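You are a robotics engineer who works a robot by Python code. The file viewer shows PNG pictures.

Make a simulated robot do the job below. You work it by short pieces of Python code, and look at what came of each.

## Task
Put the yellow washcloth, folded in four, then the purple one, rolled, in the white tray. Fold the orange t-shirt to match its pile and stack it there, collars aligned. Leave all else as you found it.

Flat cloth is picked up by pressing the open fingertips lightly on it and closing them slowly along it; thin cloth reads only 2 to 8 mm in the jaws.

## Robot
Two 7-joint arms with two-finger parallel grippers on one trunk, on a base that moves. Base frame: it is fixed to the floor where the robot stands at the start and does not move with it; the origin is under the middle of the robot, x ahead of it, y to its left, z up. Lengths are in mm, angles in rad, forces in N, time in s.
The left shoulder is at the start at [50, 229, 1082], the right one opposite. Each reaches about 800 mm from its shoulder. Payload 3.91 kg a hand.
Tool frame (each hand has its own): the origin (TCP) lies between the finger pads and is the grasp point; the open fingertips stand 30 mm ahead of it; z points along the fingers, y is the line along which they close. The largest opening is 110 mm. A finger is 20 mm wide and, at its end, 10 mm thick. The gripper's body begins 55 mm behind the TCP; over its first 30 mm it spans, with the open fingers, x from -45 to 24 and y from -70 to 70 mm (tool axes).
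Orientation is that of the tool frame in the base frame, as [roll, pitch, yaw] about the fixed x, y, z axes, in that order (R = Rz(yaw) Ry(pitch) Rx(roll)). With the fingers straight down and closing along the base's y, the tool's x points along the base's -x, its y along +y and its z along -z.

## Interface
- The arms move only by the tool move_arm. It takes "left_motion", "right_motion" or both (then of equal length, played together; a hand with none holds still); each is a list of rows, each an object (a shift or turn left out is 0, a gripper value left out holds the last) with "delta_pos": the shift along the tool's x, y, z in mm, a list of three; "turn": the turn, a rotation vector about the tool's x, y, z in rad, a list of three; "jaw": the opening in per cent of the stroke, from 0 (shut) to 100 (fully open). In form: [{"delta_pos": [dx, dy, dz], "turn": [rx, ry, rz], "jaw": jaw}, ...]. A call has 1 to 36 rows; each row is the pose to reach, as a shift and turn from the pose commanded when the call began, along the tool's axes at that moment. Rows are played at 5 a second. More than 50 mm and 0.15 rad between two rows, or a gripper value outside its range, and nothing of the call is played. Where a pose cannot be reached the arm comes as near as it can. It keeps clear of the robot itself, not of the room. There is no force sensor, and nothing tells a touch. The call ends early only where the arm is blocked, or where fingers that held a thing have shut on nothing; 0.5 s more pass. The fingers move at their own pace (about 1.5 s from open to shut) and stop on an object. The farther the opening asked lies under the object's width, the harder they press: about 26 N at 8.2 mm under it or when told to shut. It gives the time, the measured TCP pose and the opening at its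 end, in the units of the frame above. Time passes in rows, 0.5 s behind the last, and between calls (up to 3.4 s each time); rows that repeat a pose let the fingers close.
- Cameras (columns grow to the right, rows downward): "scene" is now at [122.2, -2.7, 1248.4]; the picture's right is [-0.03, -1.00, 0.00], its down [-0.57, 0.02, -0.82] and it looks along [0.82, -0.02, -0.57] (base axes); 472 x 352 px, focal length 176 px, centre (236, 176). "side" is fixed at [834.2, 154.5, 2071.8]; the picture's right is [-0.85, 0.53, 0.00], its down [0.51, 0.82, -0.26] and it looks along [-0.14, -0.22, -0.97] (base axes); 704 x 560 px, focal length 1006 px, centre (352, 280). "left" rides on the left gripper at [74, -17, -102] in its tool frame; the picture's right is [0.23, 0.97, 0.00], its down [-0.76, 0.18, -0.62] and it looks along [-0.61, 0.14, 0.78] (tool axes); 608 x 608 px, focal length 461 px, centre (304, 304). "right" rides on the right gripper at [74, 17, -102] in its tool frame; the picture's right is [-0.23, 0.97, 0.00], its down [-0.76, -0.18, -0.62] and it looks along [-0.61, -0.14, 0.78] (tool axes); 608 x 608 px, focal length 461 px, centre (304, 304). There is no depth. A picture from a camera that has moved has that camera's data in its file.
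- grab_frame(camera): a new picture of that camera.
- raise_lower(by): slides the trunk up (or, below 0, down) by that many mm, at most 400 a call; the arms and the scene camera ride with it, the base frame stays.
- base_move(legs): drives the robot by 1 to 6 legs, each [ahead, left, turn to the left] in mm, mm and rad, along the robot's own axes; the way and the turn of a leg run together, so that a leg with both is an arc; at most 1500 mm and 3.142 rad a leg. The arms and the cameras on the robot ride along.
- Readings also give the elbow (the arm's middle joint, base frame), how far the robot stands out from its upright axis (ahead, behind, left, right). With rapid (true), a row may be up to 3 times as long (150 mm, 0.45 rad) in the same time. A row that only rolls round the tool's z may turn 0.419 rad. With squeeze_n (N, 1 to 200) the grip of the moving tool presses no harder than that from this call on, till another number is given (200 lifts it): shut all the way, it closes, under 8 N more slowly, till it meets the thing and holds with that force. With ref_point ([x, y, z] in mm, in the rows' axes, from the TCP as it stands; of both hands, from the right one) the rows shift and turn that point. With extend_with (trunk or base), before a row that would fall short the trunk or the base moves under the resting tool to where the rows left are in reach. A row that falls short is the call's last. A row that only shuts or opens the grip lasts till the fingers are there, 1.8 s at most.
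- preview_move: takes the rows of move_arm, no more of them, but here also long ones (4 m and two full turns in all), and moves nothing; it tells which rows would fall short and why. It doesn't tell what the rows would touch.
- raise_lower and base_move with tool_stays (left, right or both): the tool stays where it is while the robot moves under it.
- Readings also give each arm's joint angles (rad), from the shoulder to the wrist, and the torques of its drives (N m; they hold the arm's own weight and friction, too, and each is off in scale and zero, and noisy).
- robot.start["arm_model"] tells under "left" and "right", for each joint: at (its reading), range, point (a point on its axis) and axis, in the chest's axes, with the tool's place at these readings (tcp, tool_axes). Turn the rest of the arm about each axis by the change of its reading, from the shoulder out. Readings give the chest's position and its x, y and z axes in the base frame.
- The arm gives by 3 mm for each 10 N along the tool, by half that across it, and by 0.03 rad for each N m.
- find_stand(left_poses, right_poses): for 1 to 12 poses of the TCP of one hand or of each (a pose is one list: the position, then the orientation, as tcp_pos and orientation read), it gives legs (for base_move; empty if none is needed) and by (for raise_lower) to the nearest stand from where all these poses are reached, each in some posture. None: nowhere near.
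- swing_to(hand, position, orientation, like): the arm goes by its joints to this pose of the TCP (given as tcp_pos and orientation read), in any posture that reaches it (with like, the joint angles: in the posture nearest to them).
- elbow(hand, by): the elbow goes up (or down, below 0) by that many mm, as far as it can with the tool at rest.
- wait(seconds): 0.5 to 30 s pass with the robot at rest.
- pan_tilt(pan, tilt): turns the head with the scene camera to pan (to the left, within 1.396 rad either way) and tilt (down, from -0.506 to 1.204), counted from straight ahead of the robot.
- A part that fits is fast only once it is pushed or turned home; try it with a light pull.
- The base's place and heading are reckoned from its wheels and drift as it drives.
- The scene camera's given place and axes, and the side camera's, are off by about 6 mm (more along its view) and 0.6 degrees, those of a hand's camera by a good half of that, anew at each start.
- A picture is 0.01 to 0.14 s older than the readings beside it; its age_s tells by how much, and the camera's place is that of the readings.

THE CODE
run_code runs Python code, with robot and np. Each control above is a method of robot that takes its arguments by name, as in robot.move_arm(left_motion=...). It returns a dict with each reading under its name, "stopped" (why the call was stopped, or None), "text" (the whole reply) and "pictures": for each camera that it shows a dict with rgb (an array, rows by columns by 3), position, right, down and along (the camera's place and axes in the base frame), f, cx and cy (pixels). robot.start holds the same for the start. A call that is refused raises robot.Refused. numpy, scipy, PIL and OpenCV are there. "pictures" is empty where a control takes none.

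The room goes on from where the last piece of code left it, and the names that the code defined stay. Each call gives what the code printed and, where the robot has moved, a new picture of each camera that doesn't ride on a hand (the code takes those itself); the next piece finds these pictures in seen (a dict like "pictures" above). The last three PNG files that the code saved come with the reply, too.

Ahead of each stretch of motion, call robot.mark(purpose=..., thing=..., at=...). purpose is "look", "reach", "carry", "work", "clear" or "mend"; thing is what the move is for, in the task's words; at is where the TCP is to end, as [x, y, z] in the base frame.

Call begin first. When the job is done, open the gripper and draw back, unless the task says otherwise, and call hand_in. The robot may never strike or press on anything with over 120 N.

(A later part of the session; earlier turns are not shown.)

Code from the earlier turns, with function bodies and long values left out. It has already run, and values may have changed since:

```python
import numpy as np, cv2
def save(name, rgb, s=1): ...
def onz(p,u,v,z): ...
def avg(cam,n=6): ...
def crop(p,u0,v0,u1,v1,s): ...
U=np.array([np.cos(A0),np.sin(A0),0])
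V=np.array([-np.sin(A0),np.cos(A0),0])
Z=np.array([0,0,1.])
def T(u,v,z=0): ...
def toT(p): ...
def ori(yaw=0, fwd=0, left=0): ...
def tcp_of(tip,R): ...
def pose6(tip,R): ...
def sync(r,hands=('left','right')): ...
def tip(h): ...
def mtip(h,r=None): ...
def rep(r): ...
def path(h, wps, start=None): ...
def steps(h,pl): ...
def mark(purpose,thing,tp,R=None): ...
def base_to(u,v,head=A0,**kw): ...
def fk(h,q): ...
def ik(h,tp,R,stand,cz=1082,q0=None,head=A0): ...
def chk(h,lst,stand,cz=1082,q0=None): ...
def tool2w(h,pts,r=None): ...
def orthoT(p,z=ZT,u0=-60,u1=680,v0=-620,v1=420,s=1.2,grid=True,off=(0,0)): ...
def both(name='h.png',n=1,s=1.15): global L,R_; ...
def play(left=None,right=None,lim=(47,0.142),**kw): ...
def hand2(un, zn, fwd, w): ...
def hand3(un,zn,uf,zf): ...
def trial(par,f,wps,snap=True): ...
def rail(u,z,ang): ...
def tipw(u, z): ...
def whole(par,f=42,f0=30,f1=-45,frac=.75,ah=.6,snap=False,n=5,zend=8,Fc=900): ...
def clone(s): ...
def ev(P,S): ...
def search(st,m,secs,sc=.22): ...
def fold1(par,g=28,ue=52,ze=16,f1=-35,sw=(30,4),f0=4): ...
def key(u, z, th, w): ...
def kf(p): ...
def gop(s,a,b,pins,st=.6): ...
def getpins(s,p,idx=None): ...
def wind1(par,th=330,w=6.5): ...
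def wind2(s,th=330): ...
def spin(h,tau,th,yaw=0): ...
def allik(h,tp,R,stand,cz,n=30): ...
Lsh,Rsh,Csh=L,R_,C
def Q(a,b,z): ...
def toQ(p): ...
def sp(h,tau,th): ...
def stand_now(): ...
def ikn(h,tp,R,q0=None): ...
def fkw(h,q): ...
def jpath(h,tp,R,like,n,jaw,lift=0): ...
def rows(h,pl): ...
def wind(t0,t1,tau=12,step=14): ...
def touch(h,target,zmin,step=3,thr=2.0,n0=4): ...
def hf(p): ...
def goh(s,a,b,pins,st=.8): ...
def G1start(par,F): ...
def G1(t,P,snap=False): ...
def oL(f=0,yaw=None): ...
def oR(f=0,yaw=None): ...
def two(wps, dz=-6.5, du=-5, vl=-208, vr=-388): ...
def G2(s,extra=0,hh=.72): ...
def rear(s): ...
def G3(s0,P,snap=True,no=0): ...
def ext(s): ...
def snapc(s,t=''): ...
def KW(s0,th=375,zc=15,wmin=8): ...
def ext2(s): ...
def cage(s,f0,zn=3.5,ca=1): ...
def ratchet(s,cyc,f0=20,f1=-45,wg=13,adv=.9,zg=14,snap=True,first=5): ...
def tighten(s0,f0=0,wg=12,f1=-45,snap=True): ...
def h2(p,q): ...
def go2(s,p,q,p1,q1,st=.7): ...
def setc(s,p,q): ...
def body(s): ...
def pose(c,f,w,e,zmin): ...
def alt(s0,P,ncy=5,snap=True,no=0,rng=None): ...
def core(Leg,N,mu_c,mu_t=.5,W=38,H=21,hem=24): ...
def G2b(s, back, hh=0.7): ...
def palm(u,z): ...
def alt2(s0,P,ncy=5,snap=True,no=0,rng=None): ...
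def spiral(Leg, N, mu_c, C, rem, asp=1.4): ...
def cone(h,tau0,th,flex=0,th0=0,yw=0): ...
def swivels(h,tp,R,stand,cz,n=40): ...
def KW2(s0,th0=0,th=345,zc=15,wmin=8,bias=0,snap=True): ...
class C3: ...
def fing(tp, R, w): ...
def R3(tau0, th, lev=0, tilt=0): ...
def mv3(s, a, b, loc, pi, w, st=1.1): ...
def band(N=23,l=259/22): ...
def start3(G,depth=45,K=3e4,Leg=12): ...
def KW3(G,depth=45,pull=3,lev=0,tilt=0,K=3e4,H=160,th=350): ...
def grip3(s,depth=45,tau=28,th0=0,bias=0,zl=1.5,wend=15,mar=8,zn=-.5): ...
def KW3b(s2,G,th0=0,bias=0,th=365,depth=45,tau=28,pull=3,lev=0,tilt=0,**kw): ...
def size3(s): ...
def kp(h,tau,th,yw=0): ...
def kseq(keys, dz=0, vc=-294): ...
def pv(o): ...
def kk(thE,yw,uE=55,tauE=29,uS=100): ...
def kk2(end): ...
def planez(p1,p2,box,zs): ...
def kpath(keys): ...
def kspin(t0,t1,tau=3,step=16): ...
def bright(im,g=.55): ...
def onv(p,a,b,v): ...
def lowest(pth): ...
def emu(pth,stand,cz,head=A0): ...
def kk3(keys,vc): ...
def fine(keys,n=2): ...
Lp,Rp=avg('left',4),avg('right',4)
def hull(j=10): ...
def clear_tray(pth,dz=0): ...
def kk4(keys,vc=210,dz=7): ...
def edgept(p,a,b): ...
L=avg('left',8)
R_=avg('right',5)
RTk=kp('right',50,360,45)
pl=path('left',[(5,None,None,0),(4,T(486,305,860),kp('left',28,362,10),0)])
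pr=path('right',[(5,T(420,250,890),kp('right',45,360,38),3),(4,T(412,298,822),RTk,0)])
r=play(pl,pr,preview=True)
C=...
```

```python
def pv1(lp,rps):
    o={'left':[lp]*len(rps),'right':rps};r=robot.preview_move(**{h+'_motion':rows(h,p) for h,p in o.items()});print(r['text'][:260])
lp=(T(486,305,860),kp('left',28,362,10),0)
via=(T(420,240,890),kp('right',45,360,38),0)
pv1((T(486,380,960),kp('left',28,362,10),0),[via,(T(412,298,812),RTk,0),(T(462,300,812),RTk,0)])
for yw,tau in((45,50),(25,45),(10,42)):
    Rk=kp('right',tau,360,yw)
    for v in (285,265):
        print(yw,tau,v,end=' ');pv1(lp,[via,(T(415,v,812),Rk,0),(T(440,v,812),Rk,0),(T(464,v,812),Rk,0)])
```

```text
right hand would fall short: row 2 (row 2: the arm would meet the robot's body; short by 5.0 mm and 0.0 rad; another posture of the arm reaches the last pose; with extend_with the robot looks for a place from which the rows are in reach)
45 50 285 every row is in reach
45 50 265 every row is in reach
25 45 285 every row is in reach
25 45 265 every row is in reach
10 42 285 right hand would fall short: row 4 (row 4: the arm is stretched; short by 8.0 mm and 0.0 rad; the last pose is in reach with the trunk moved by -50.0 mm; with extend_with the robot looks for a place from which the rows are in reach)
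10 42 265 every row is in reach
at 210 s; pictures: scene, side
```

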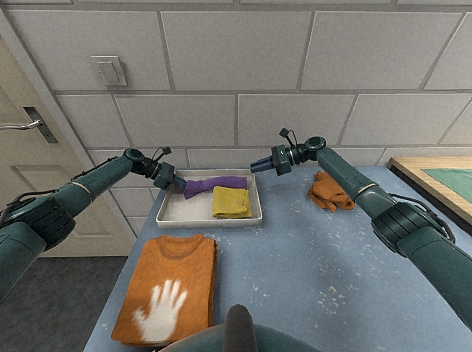

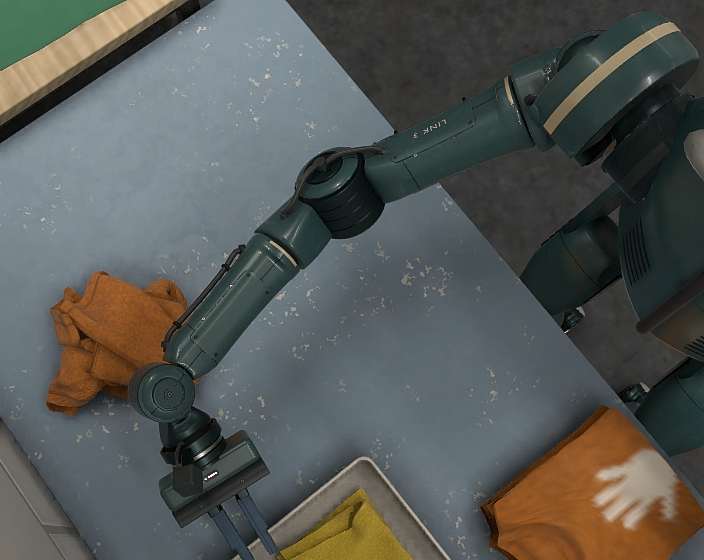

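```python
RTk=kp('right',48,360,35)
pl=path('left',[(5,None,None,0),(4,T(486,303,860),kp('left',28,362,10),0)])
pr=path('right',[(5,T(424,245,888),kp('right',43,360,30),3),(4,T(416,291,824),RTk,0)])
r=play(pl,pr,preview=True)
if 'every row' in r['text']:
    mark('mend','purple washcloth',pr[-1][0],pr[-1][1]);play(pl,pr);both();C=avg('scene',8);save('c.png',crop(C,140,140,300,240,7))
```

```text
{'left': (np.float64(11.6), 0.054), 'right': (np.float64(44.6), 0.108)} 10
every row is in reach
t 212.8 stopped None base [286.2, 110.4, 0.099] chest z 1100.5
  left tip(T) [485.65 303.23 859.56] err [-0.37  0.19 -0.44] open 5.0 q [1.218, 0.475, -1.134, 0.543, 2.276, -1.312, 1.595] tq [16.99, 2.05, 3.23, 1.37, 0.93, 0.03, -0.15]
  right tip(T) [416.22 289.63 823.26] err [ 0.36 -1.34 -0.74] open 0.0 q [0.894, -0.154, -0.798, 1.114, 0.653, -1.129, 2.974] tq [13.72, -4.33, 3.49, 5.14, 0.03, 0.64, -0.08]
at 213 s; pictures: scene, side, h.png, c.png
```

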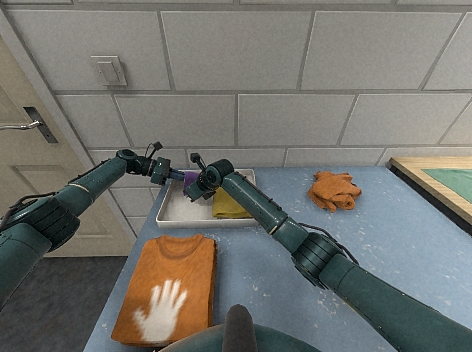

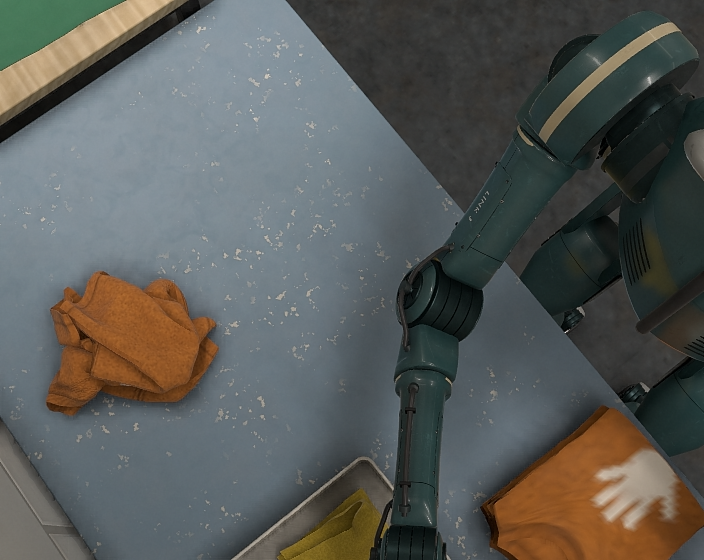

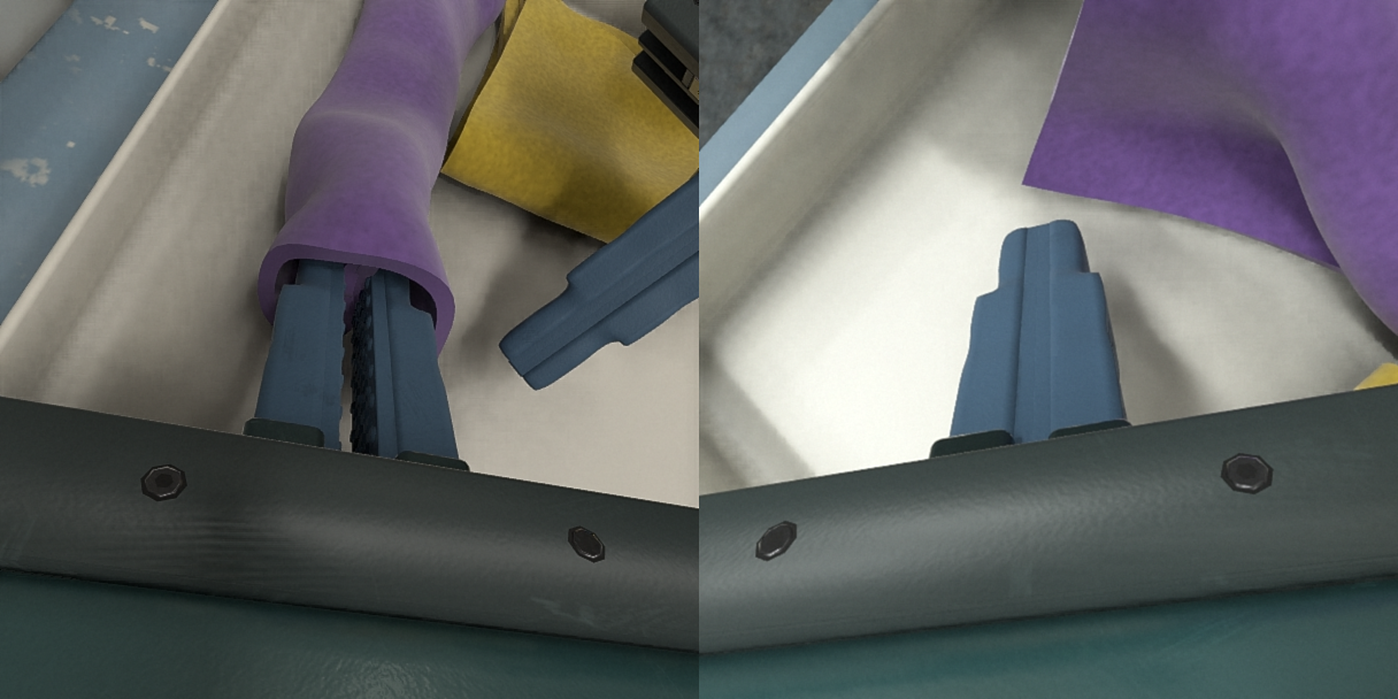

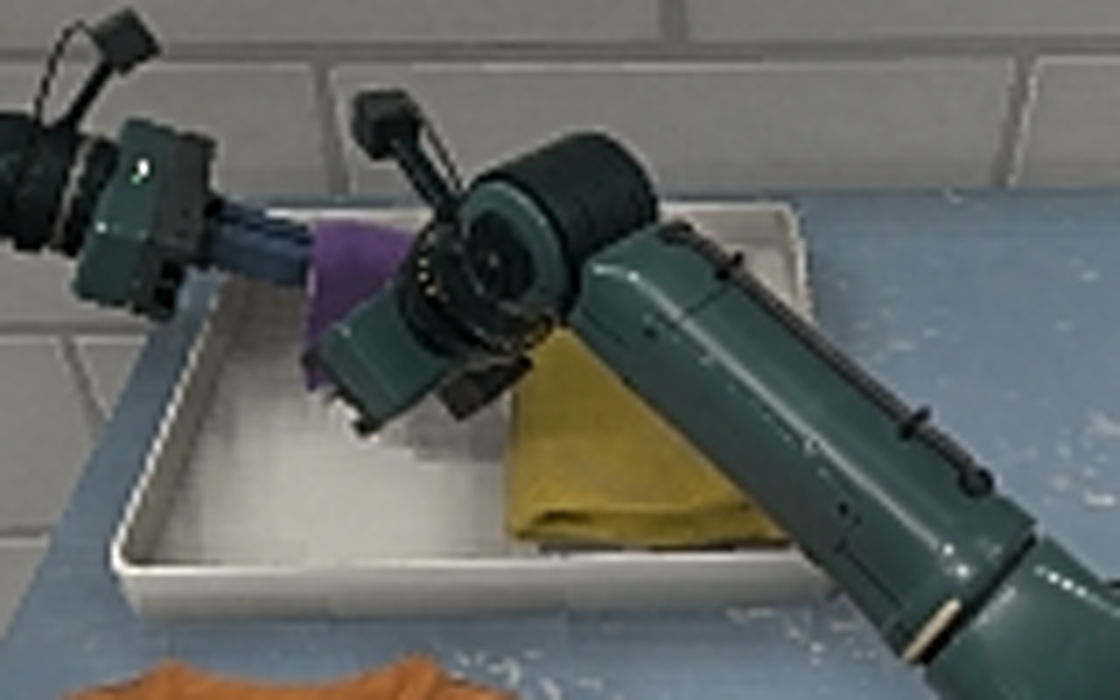

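```python
print([np.round(toT(onz(R_,(a-699)/1.15,b/1.15,804))) for a,b in((1023,185),(1150,210),(1340,268))])
pr=path('right',[(2,T(424,296,813),RTk,0),(5,T(468,305,812),kp('right',46,360,37),0)])
pl=path('left',[(3,None,None,0),(4,T(484,303,861),None,0)])
r=play(pl,pr,preview=True)
if 'every row' in r['text']:
    mark('mend','purple washcloth',pr[-1][0],pr[-1][1]);play(pl,pr);both()
```

```text
[array([430., 321., 804.]), array([452., 286., 804.]), array([478., 233., 804.])]
{'left': (np.float64(0.8), 0), 'right': (np.float64(11.4), 0.01)} 7
every row is in reach
t 214.7 stopped None base [286.1, 110.4, 0.099] chest z 1100.5
  left tip(T) [484.98 303.43 860.86] err [ 0.93  0.52 -0.14] open 5.0 q [1.215, 0.487, -1.133, 0.569, 2.274, -1.302, 1.607] tq [16.7, 1.63, 2.97, 1.65, 0.81, -0.34, -0.21]
  right tip(T) [468.56 303.76 811.56] err [ 0.68 -1.18 -0.44] open 0.0 q [1.021, -0.283, -0.728, 0.703, 0.712, -0.925, 2.806] tq [15.88, -3.47, 2.51, 5.94, 0.03, 1.02, 0.02]
at 215 s; pictures: scene, side, h.png
```

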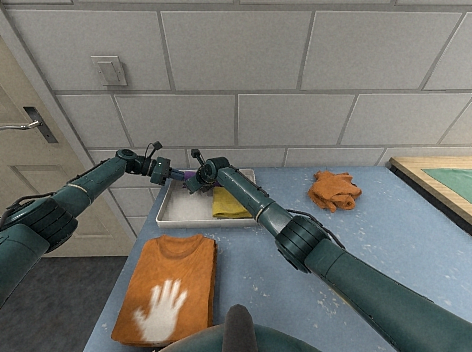

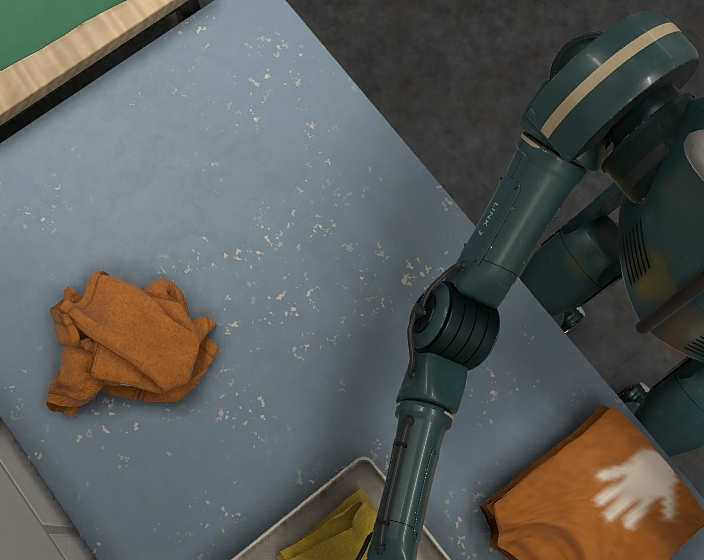

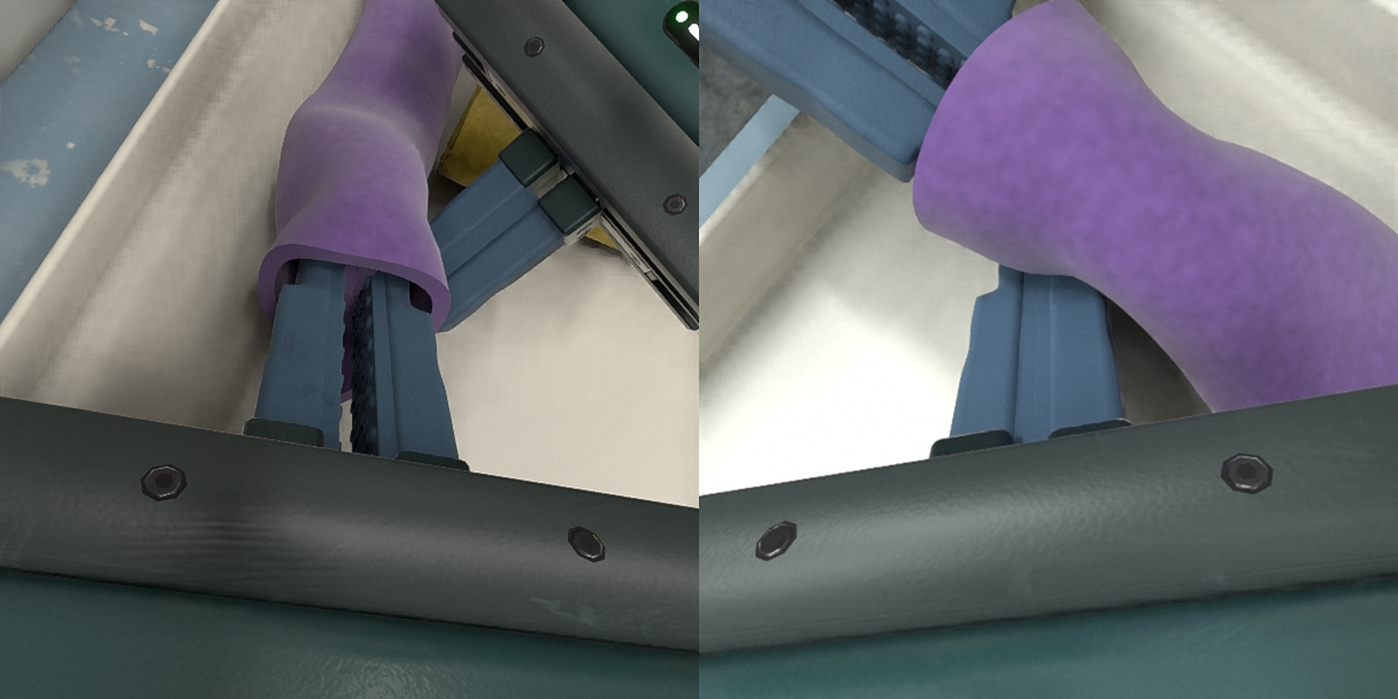

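```python
pl=path('left',[(2,T(484,304,846),kp('left',33,363,9),0),(3,T(483,307,828),kp('left',38,365,8),0),(1,None,None,0)])
pr=path('right',[(2,T(458,302,811.5),None,0),(3,T(434,296,812),kp('right',47,360,35),0),(1,T(426,290,820),RTk,0)])
print(clear_tray(pl,-6)[-1]);mark('mend','purple washcloth',pl[-1][0],pl[-1][1]);play(pl,pr);both()
```

```text
(11, 27, 90)
t 216.5 stopped None base [286.2, 110.4, 0.099] chest z 1100.0
  left tip(T) [483.55 307.57 828.25] err [0.49 0.62 0.25] open 5.0 q [1.257, 0.415, -1.21, 0.456, 2.168, -1.337, 1.637] tq [16.51, 2.43, 1.88, 0.89, 0.19, -0.03, -0.09]
  right tip(T) [426.49 288.87 820.15] err [ 0.59 -1.08  0.15] open 0.0 q [0.915, -0.166, -0.791, 1.051, 0.674, -1.1, 2.937] tq [14.97, -4.65, 3.36, 4.98, 0.18, 0.71, -0.06]
at 217 s; pictures: scene, side, h.png
```

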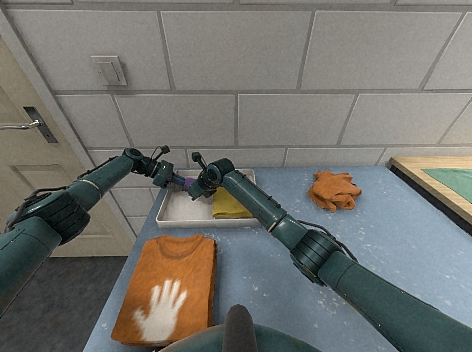

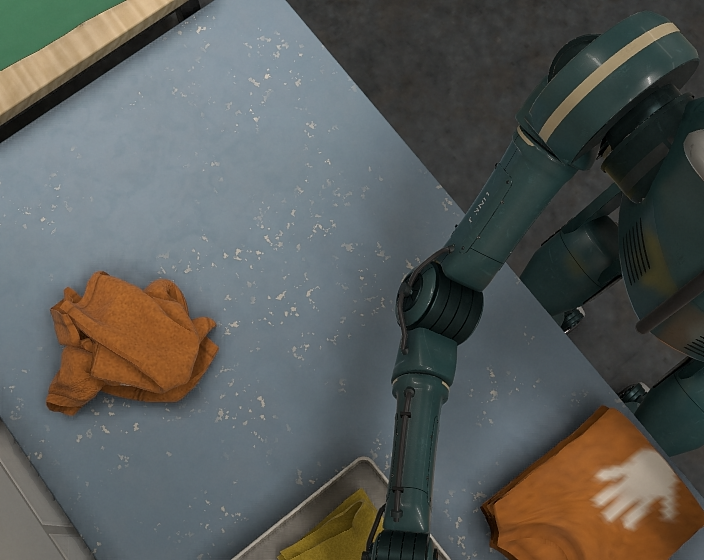

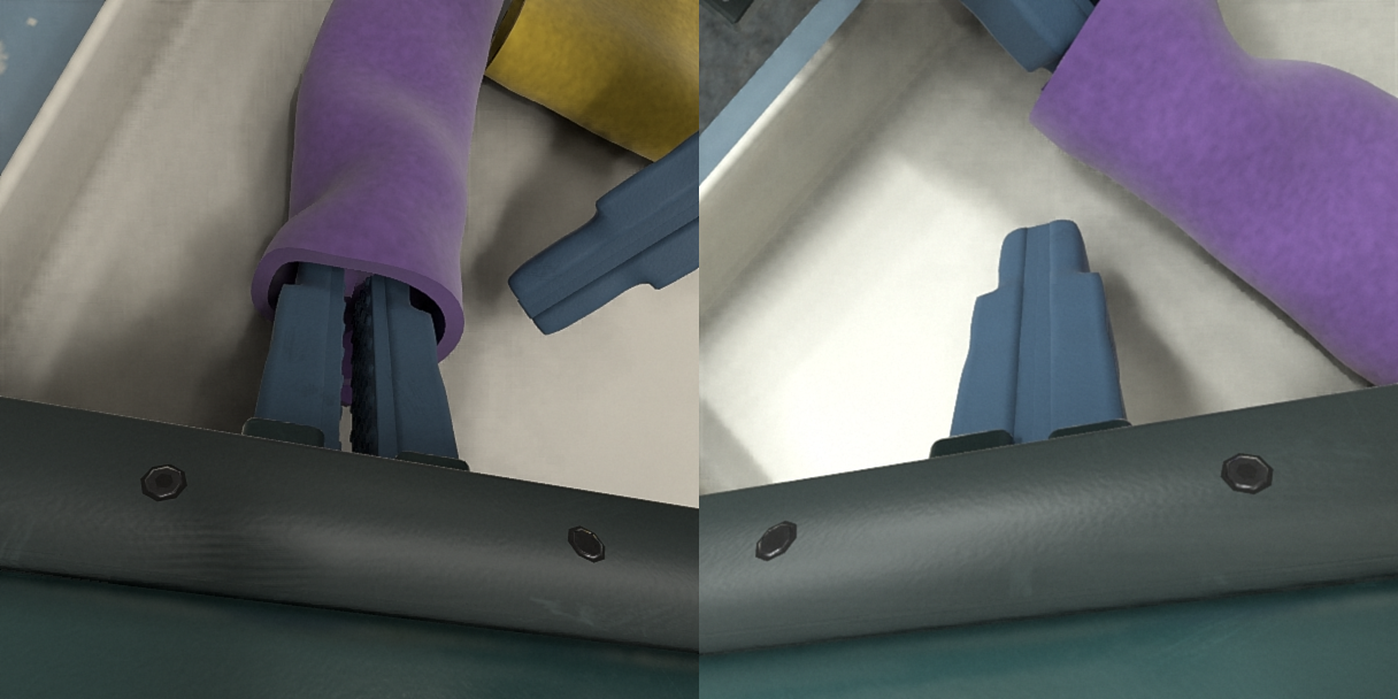

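```python
c=toT(onz(L,390/1.15,120/1.15,828));print(c)
pr=path('right',[(2,T(440,272,856),None,0),(2,T(c[0]-3,c[1]+3,852),None,0),(2,T(c[0]-1,c[1]+3,830),None,0)])
mark('mend','purple washcloth',pr[-1][0],pr[-1][1]);play(right=pr,quiet=True)
pl=path('left',[(2,None,None,15),(1,None,None,15),(4,T(480,333,842),kp('left',41,363,8),15),(2,T(478,344,858),kp('left',43,362,8),15)])
print(clear_tray(pl,-6));mark('clear','purple washcloth',pl[-1][0],pl[-1][1]);play(pl);both()
```

```text
[489.3  256.51 828.  ]
[(11, 27, 90), (11, 27, 90), (11, 27, 90), (13, 28, 90), (12, 32, 91), (11, 37, 91), (10, 43, 92), (16, 50, 93), (26, 60, 94)]
t 220.7 stopped None base [286.1, 110.4, 0.099] chest z 1100.1
  left tip(T) [478.05 344.43 857.98] err [ 0.01  0.43 -0.02] open 15.0 q [1.335, 0.529, -1.307, 0.59, 2.159, -1.354, 1.682] tq [17.91, 1.25, 2.92, 0.87, 0.59, -0.17, -0.09]
  right tip(T) [488.13 258.09 829.41] err [-0.03 -1.43 -0.59] open 0.0 q [1.075, -0.213, -0.668, 0.702, 0.796, -1.03, 2.684] tq [16.23, -2.68, 2.16, 5.09, 0.23, 0.64, -0.02]
at 221 s; pictures: scene, side, h.png
```

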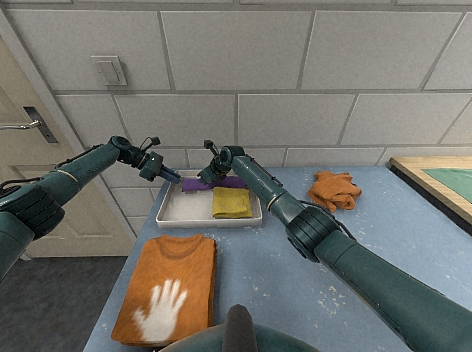

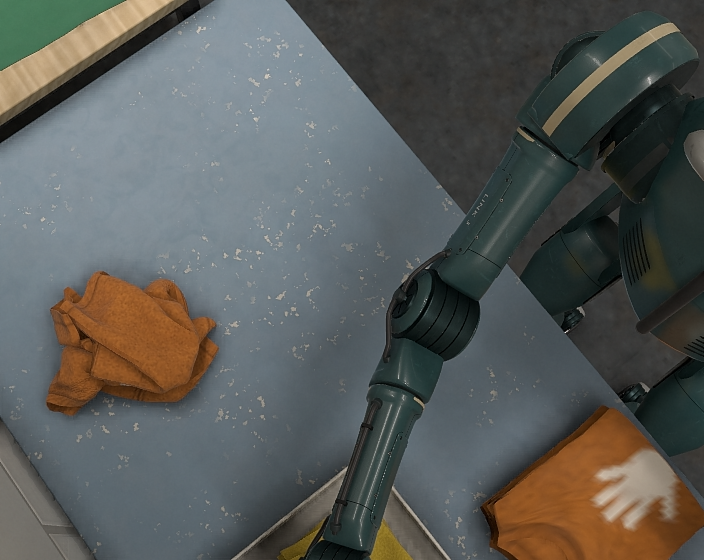

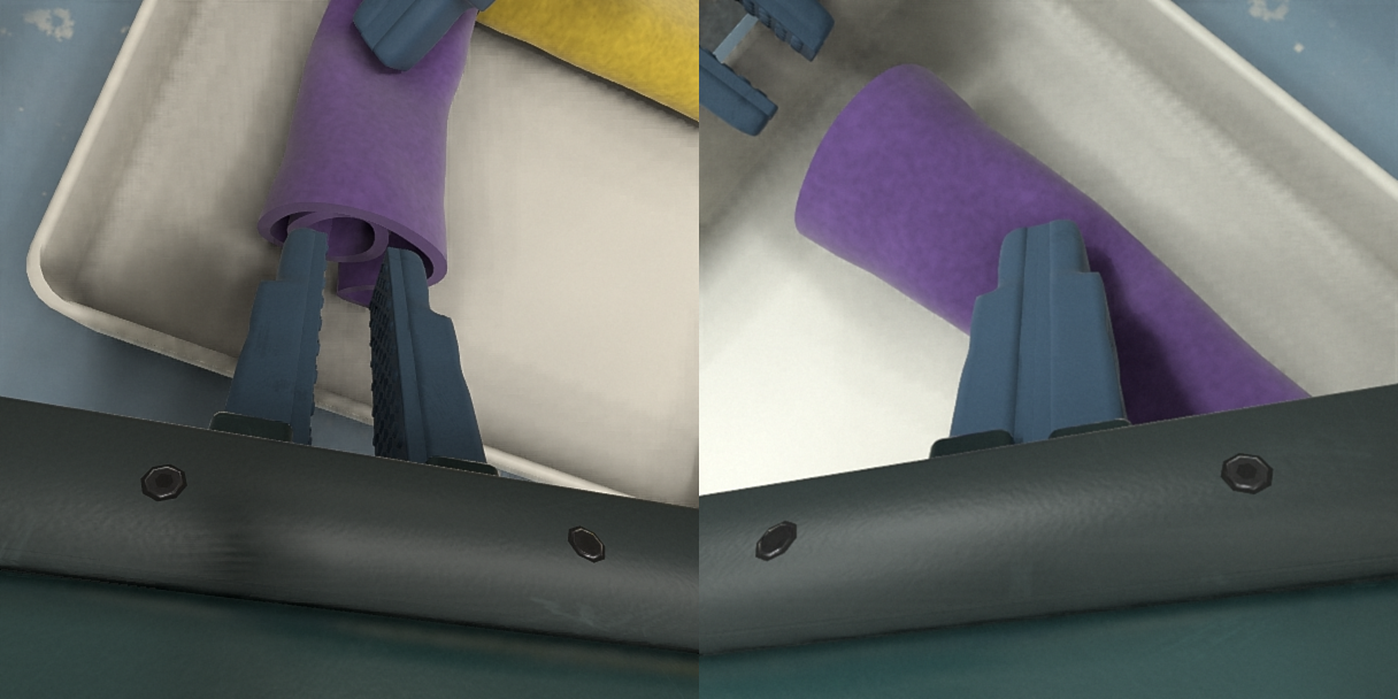

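```python
pr=path('right',[(2,T(486,256,855),None,5),(5,T(440,130,925),kp('right',45,360,22),25)])
pl=path('left',[(2,T(474,352,872),kp('left',40,360,8),15),(5,T(440,365,915),kp('left',34,358,8),22)])
mark('clear','purple washcloth',pr[-1][0],pr[-1][1]);play(pl,pr);both(n=4);C=avg('scene',8);save('c.png',crop(C,140,140,300,240,7));LT2,RT2=L,R_
```

```text
t 222.8 stopped None base [286.1, 110.4, 0.099] chest z 1099.6
  left tip(T) [440.09 365.89 914.61] err [ 0.01  0.89 -0.39] open 22.4 q [1.281, 0.768, -1.187, 0.918, 2.253, -1.351, 1.702] tq [16.02, 1.82, 4.45, 0.49, 0.73, 0.0, -0.12]
  right tip(T) [439.73 129.29 924.32] err [-0.2  -0.73 -0.68] open 25.1 q [0.984, 0.157, -0.522, 1.292, 1.073, -1.45, 2.559] tq [16.07, -1.2, 3.18, 3.91, 0.36, 0.67, 0.02]
at 223 s; pictures: scene, side, h.png, c.png
```

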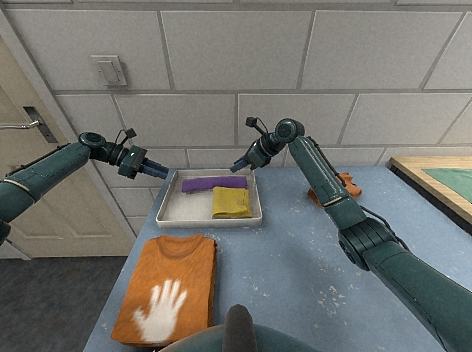

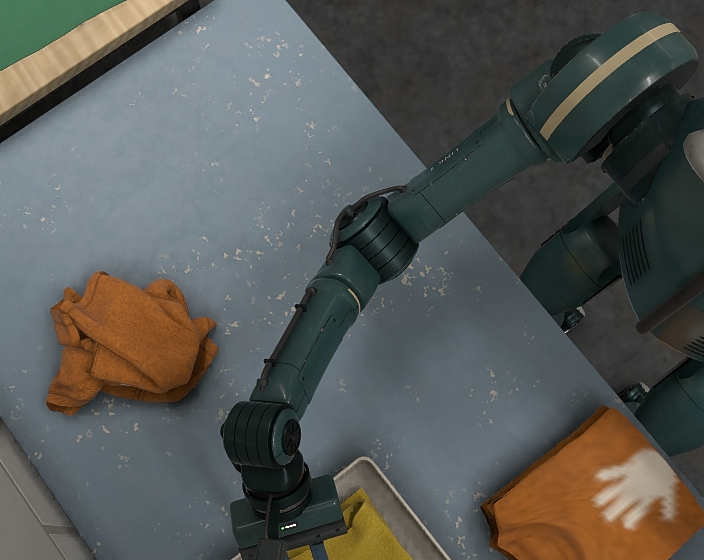

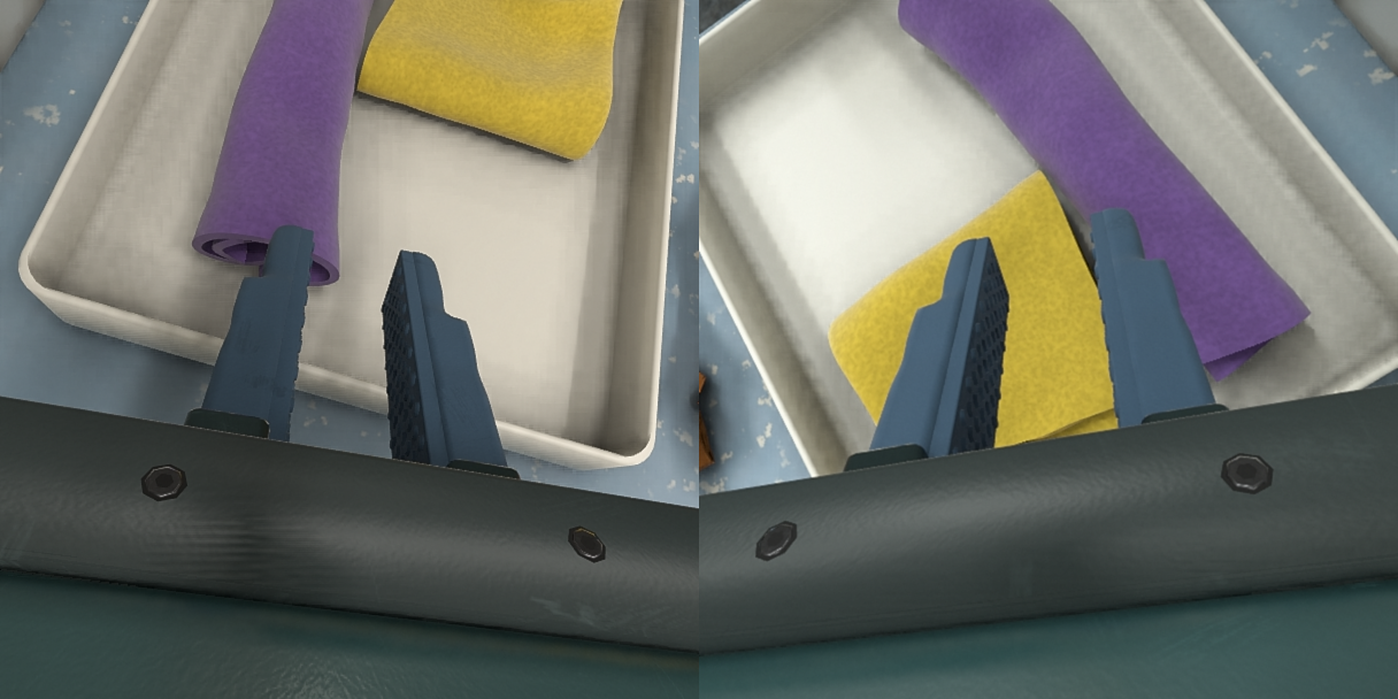

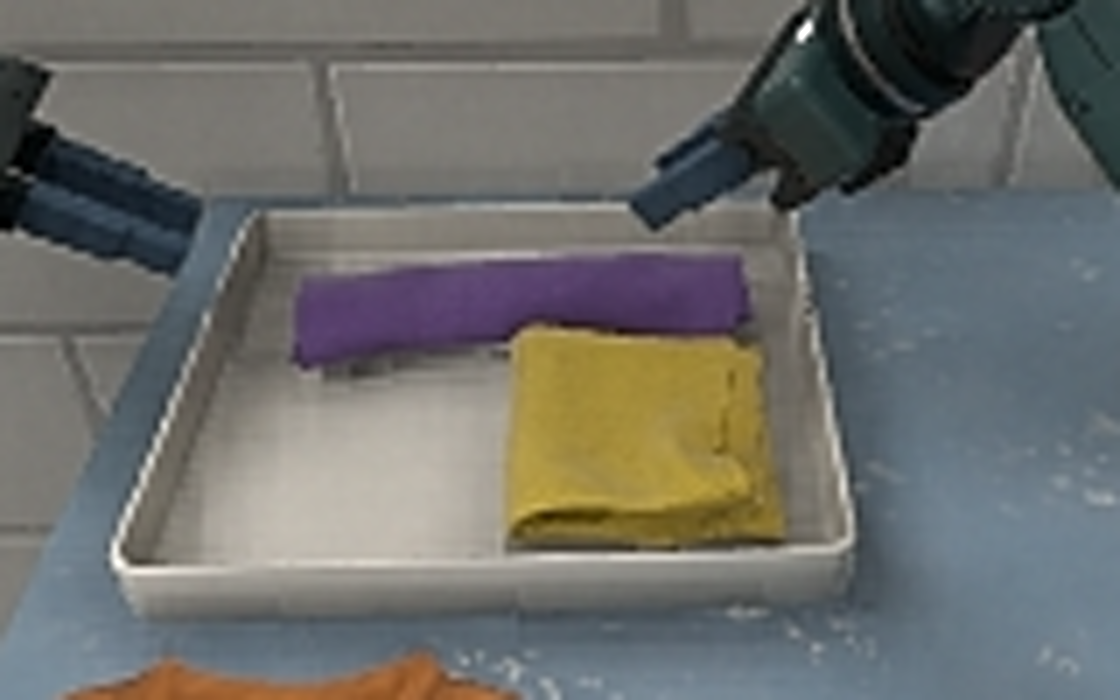

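```python
sd=avg('side',12);SH0=sd
save('a.png',bright(orthoT(sd,830,330,650,-400,-120,3.9),.8))
save('b.png',bright(Lsh['rgb'],.9),1.8)
save('c.png',bright(np.hstack([crop(Rp,0,0,240,360,3),cv2.resize(crop(sd,470,390,704,560,5),(1486,1080))[:,:1000]]),.8))
print(toT(Lsh['position']),Lsh['along']@np.array([U,V,Z]).T)
```

```text
[ 257.7  -340.54 1161.2 ] [ 0.58  0.23 -0.78]
at 223 s; pictures: a.png, b.png, c.png
```

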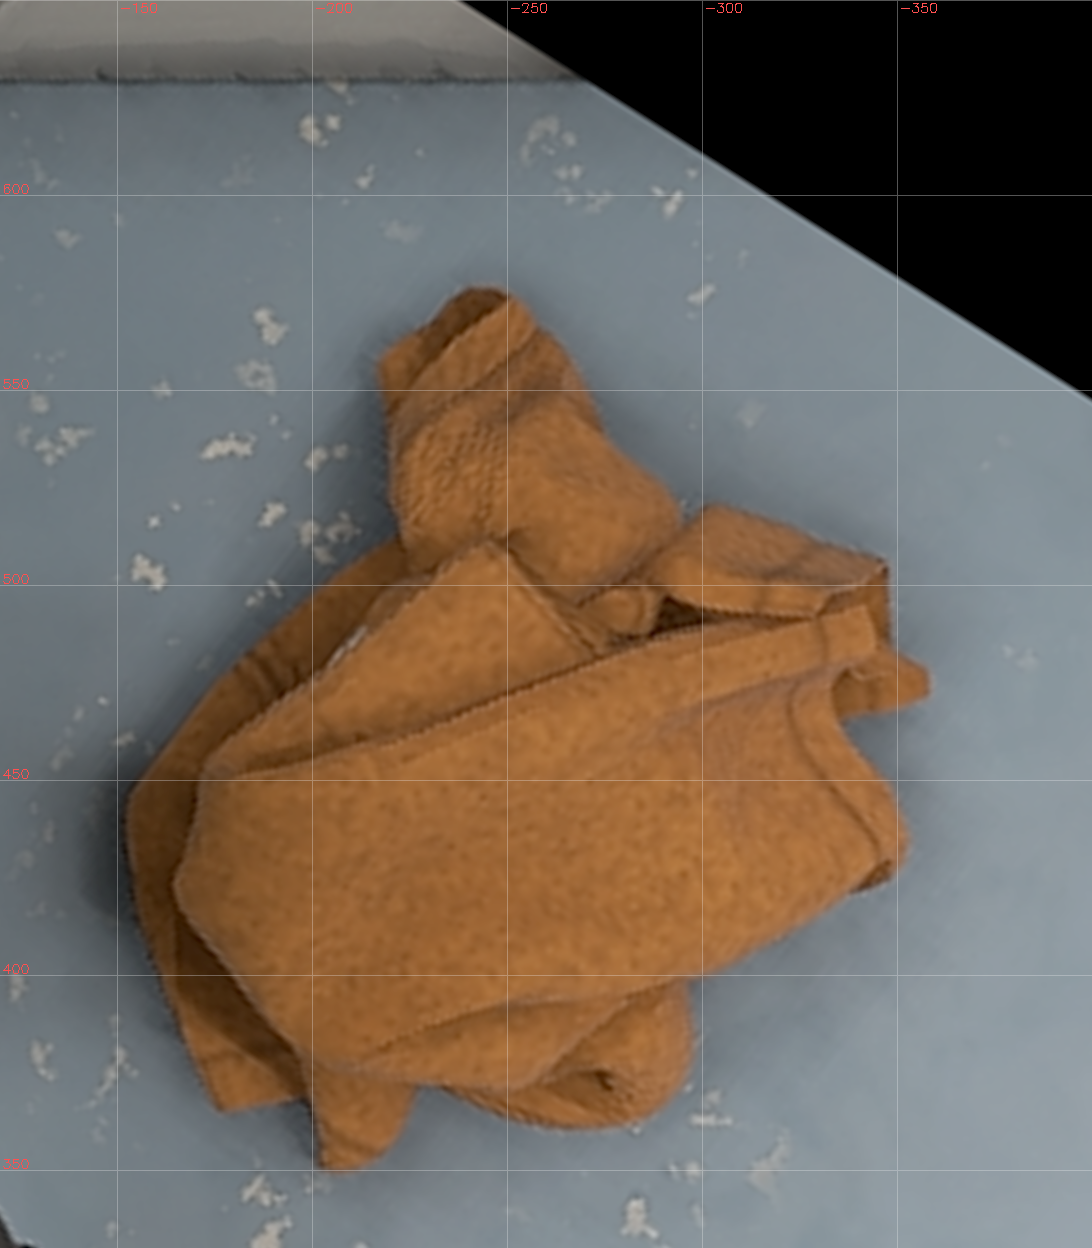

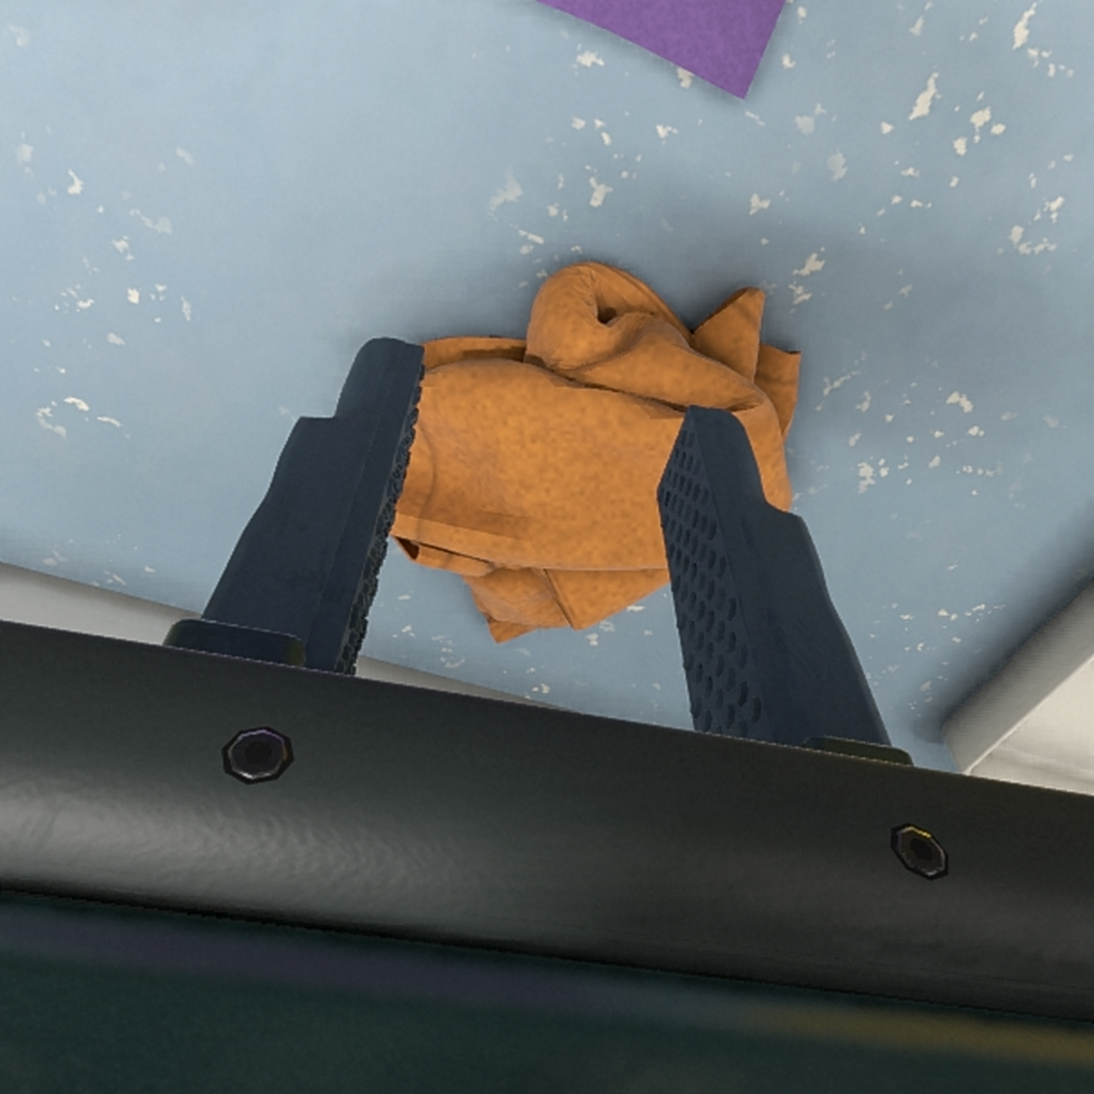

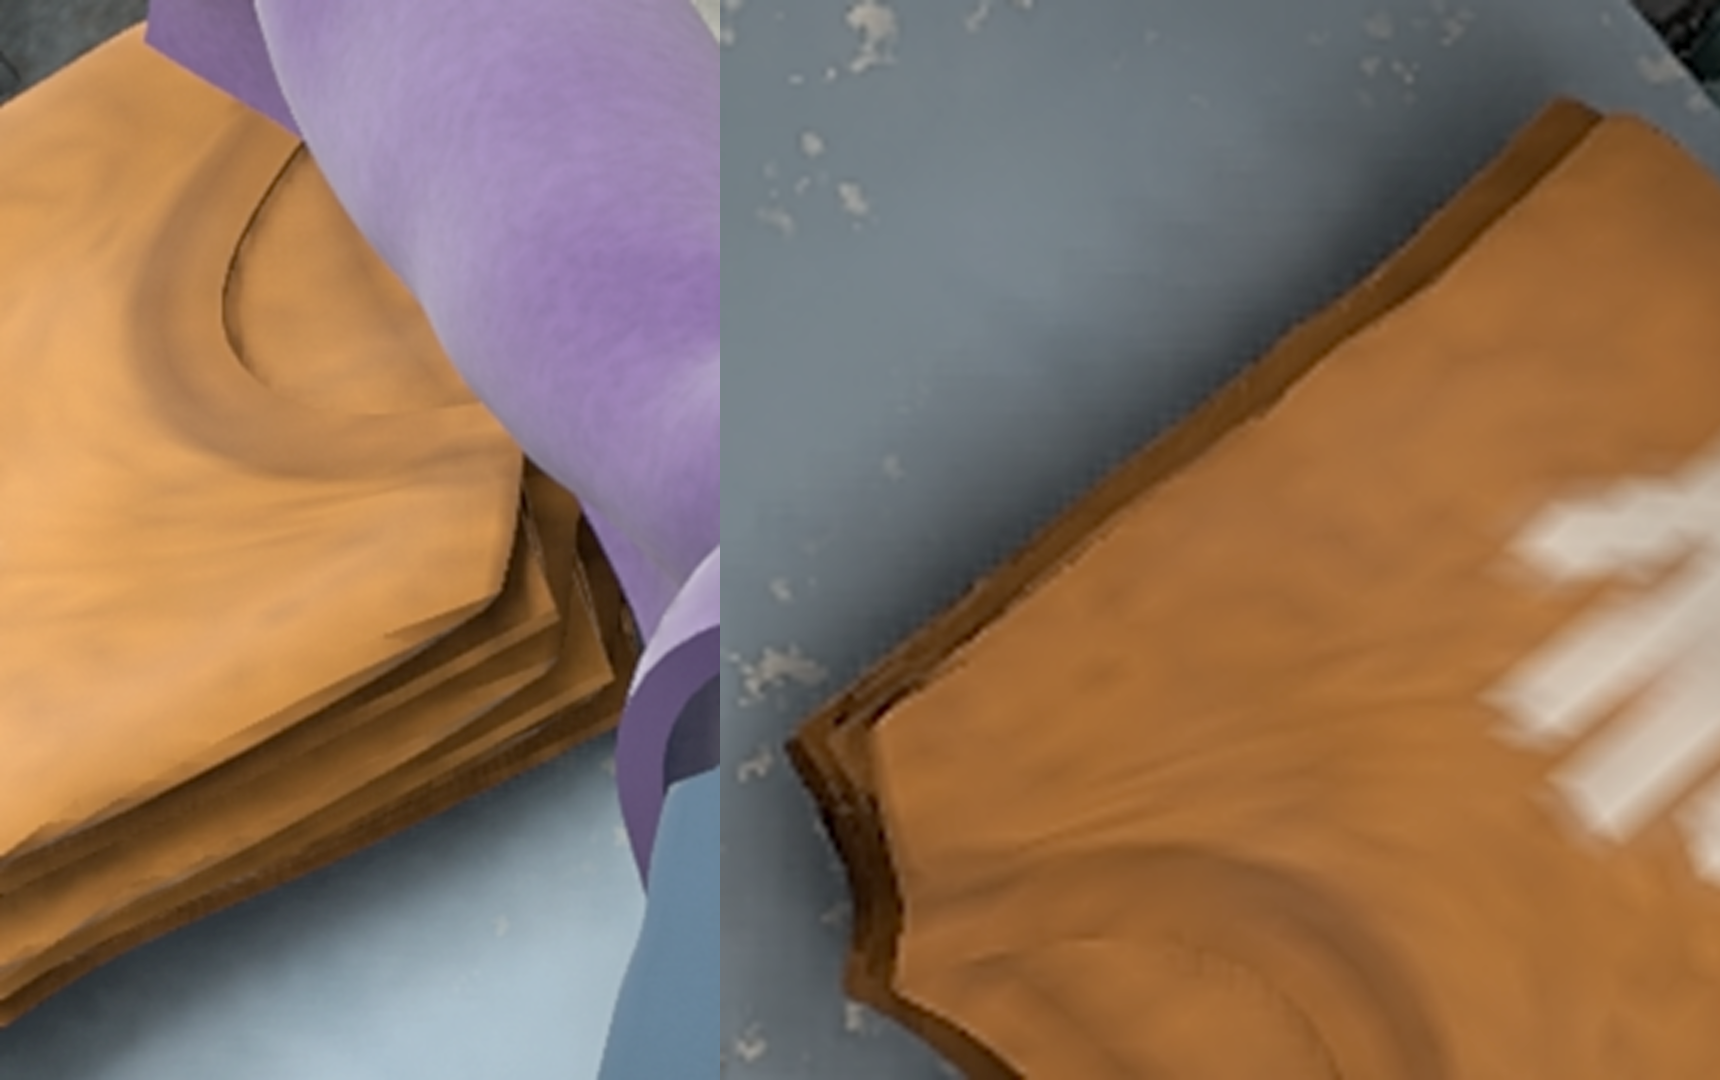

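```python
mark('reach','orange t-shirt',T(400,-170,990),ori(60,10,0))
r=base_to(-168,-240)
r=robot.raise_lower(by=60);sync(r);rep(r)
pl=path('left',[(7,T(400,-165,985),ori(50,12,-12),36)]);pr=path('right',[(7,T(500,-335,985),ori(-100,20,18),36)])
r=play(pl,pr,preview=True)
if 'every row' in r['text']: play(pl,pr);both(n=4)
```

```text
t 226.5 stopped None base [325.6, -252.8, 0.097] chest z 1099.5
  left tip(T) [443.91   0.07 914.87] err [0. 0. 0.] open 22.4 q [1.281, 0.768, -1.187, 0.918, 2.253, -1.351, 1.702] tq [15.78, 2.42, 4.61, 0.99, 0.8, 0.04, -0.13]
  right tip(T) [ 443.64 -236.49  924.42] err [0. 0. 0.] open 25.1 q [0.984, 0.157, -0.522, 1.292, 1.073, -1.45, 2.559] tq [15.61, -0.85, 3.42, 4.44, 0.42, 0.67, 0.01]
 stand(T) [-166.69 -237.49    0.  ] [650.0, 300.0, 500.0, 340.0]
t 227.8 stopped None base [325.6, -252.7, 0.097] chest z 1158.6
  left tip(T) [443.99   0.45 974.16] err [0. 0. 0.] open 22.4 q [1.281, 0.768, -1.187, 0.918, 2.253, -1.353, 1.703] tq [16.56, 2.41, 4.62, 1.38, 0.81, -0.1, -0.06]
  right tip(T) [ 443.87 -236.12  983.52] err [0. 0. 0.] open 25.1 q [0.984, 0.157, -0.522, 1.292, 1.072, -1.45, 2.559] tq [16.02, -0.94, 3.42, 4.61, 0.47, 0.59, 0.03]
{'left': (np.float64(13.9), 0.084), 'right': (np.float64(7.5), 0.037)} 14
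every row is in reach
t 231.2 stopped None base [325.6, -252.7, 0.097] chest z 1158.4
  left tip(T) [ 399.8  -164.39  985.52] err [-0.26  0.58  0.52] open 34.4 q [1.614, 0.478, -1.518, 1.445, 1.545, -1.356, 1.824] tq [15.67, 0.79, 5.85, -0.66, 0.01, 0.22, -0.16]
  right tip(T) [ 499.61 -334.68  985.92] err [-0.42  0.28  0.92] open 37.1 q [1.218, 0.22, -0.684, 1.052, 0.922, -1.555, 2.206] tq [16.63, 0.5, 4.12, 4.09, 0.2, 0.44, 0.0]
at 231 s; pictures: scene, side, h.png
```

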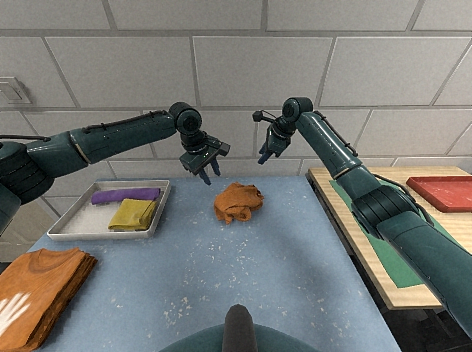

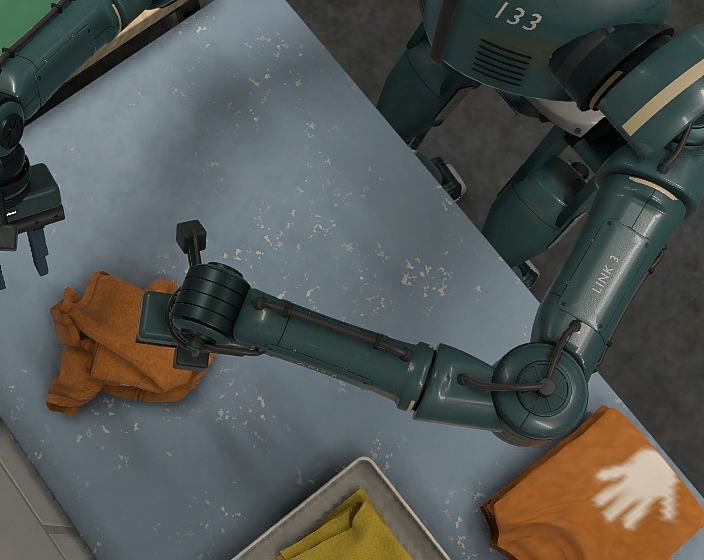

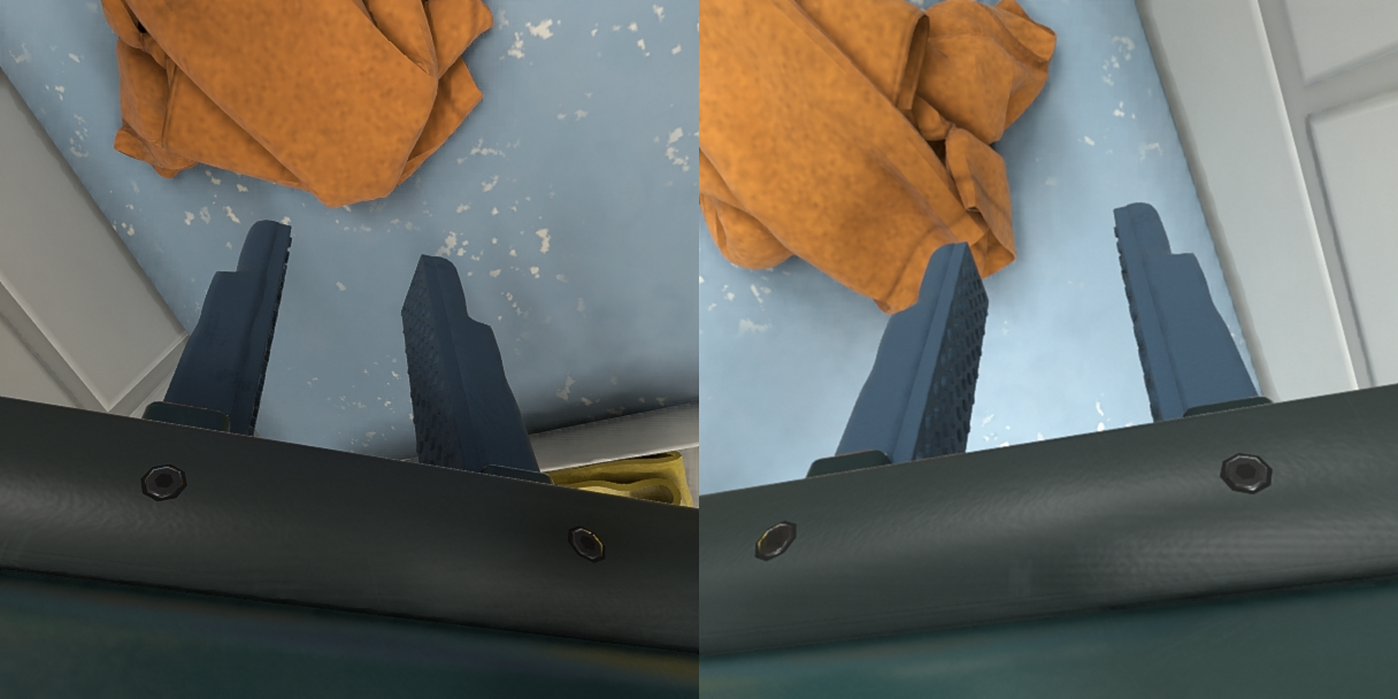

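```python
L=avg('left',12);R_=avg('right',12);C=avg('scene',16);LH,RH,CH=L,R_,C
def sharp(im,a=1.2,s=8,g=.85):
    x=im.astype(float);y=x+a*(x-cv2.GaussianBlur(x,(0,0),s));return bright(np.clip(y,0,255).astype(np.uint8),g)
save('a.png',sharp(crop(R_,0,0,330,290,4.2)))
save('b.png',sharp(crop(L,80,0,440,200,4)))
save('c.png',sharp(crop(C,205,175,275,232,14),s=14))
```

```text
at 231 s; pictures: a.png, b.png, c.png
```

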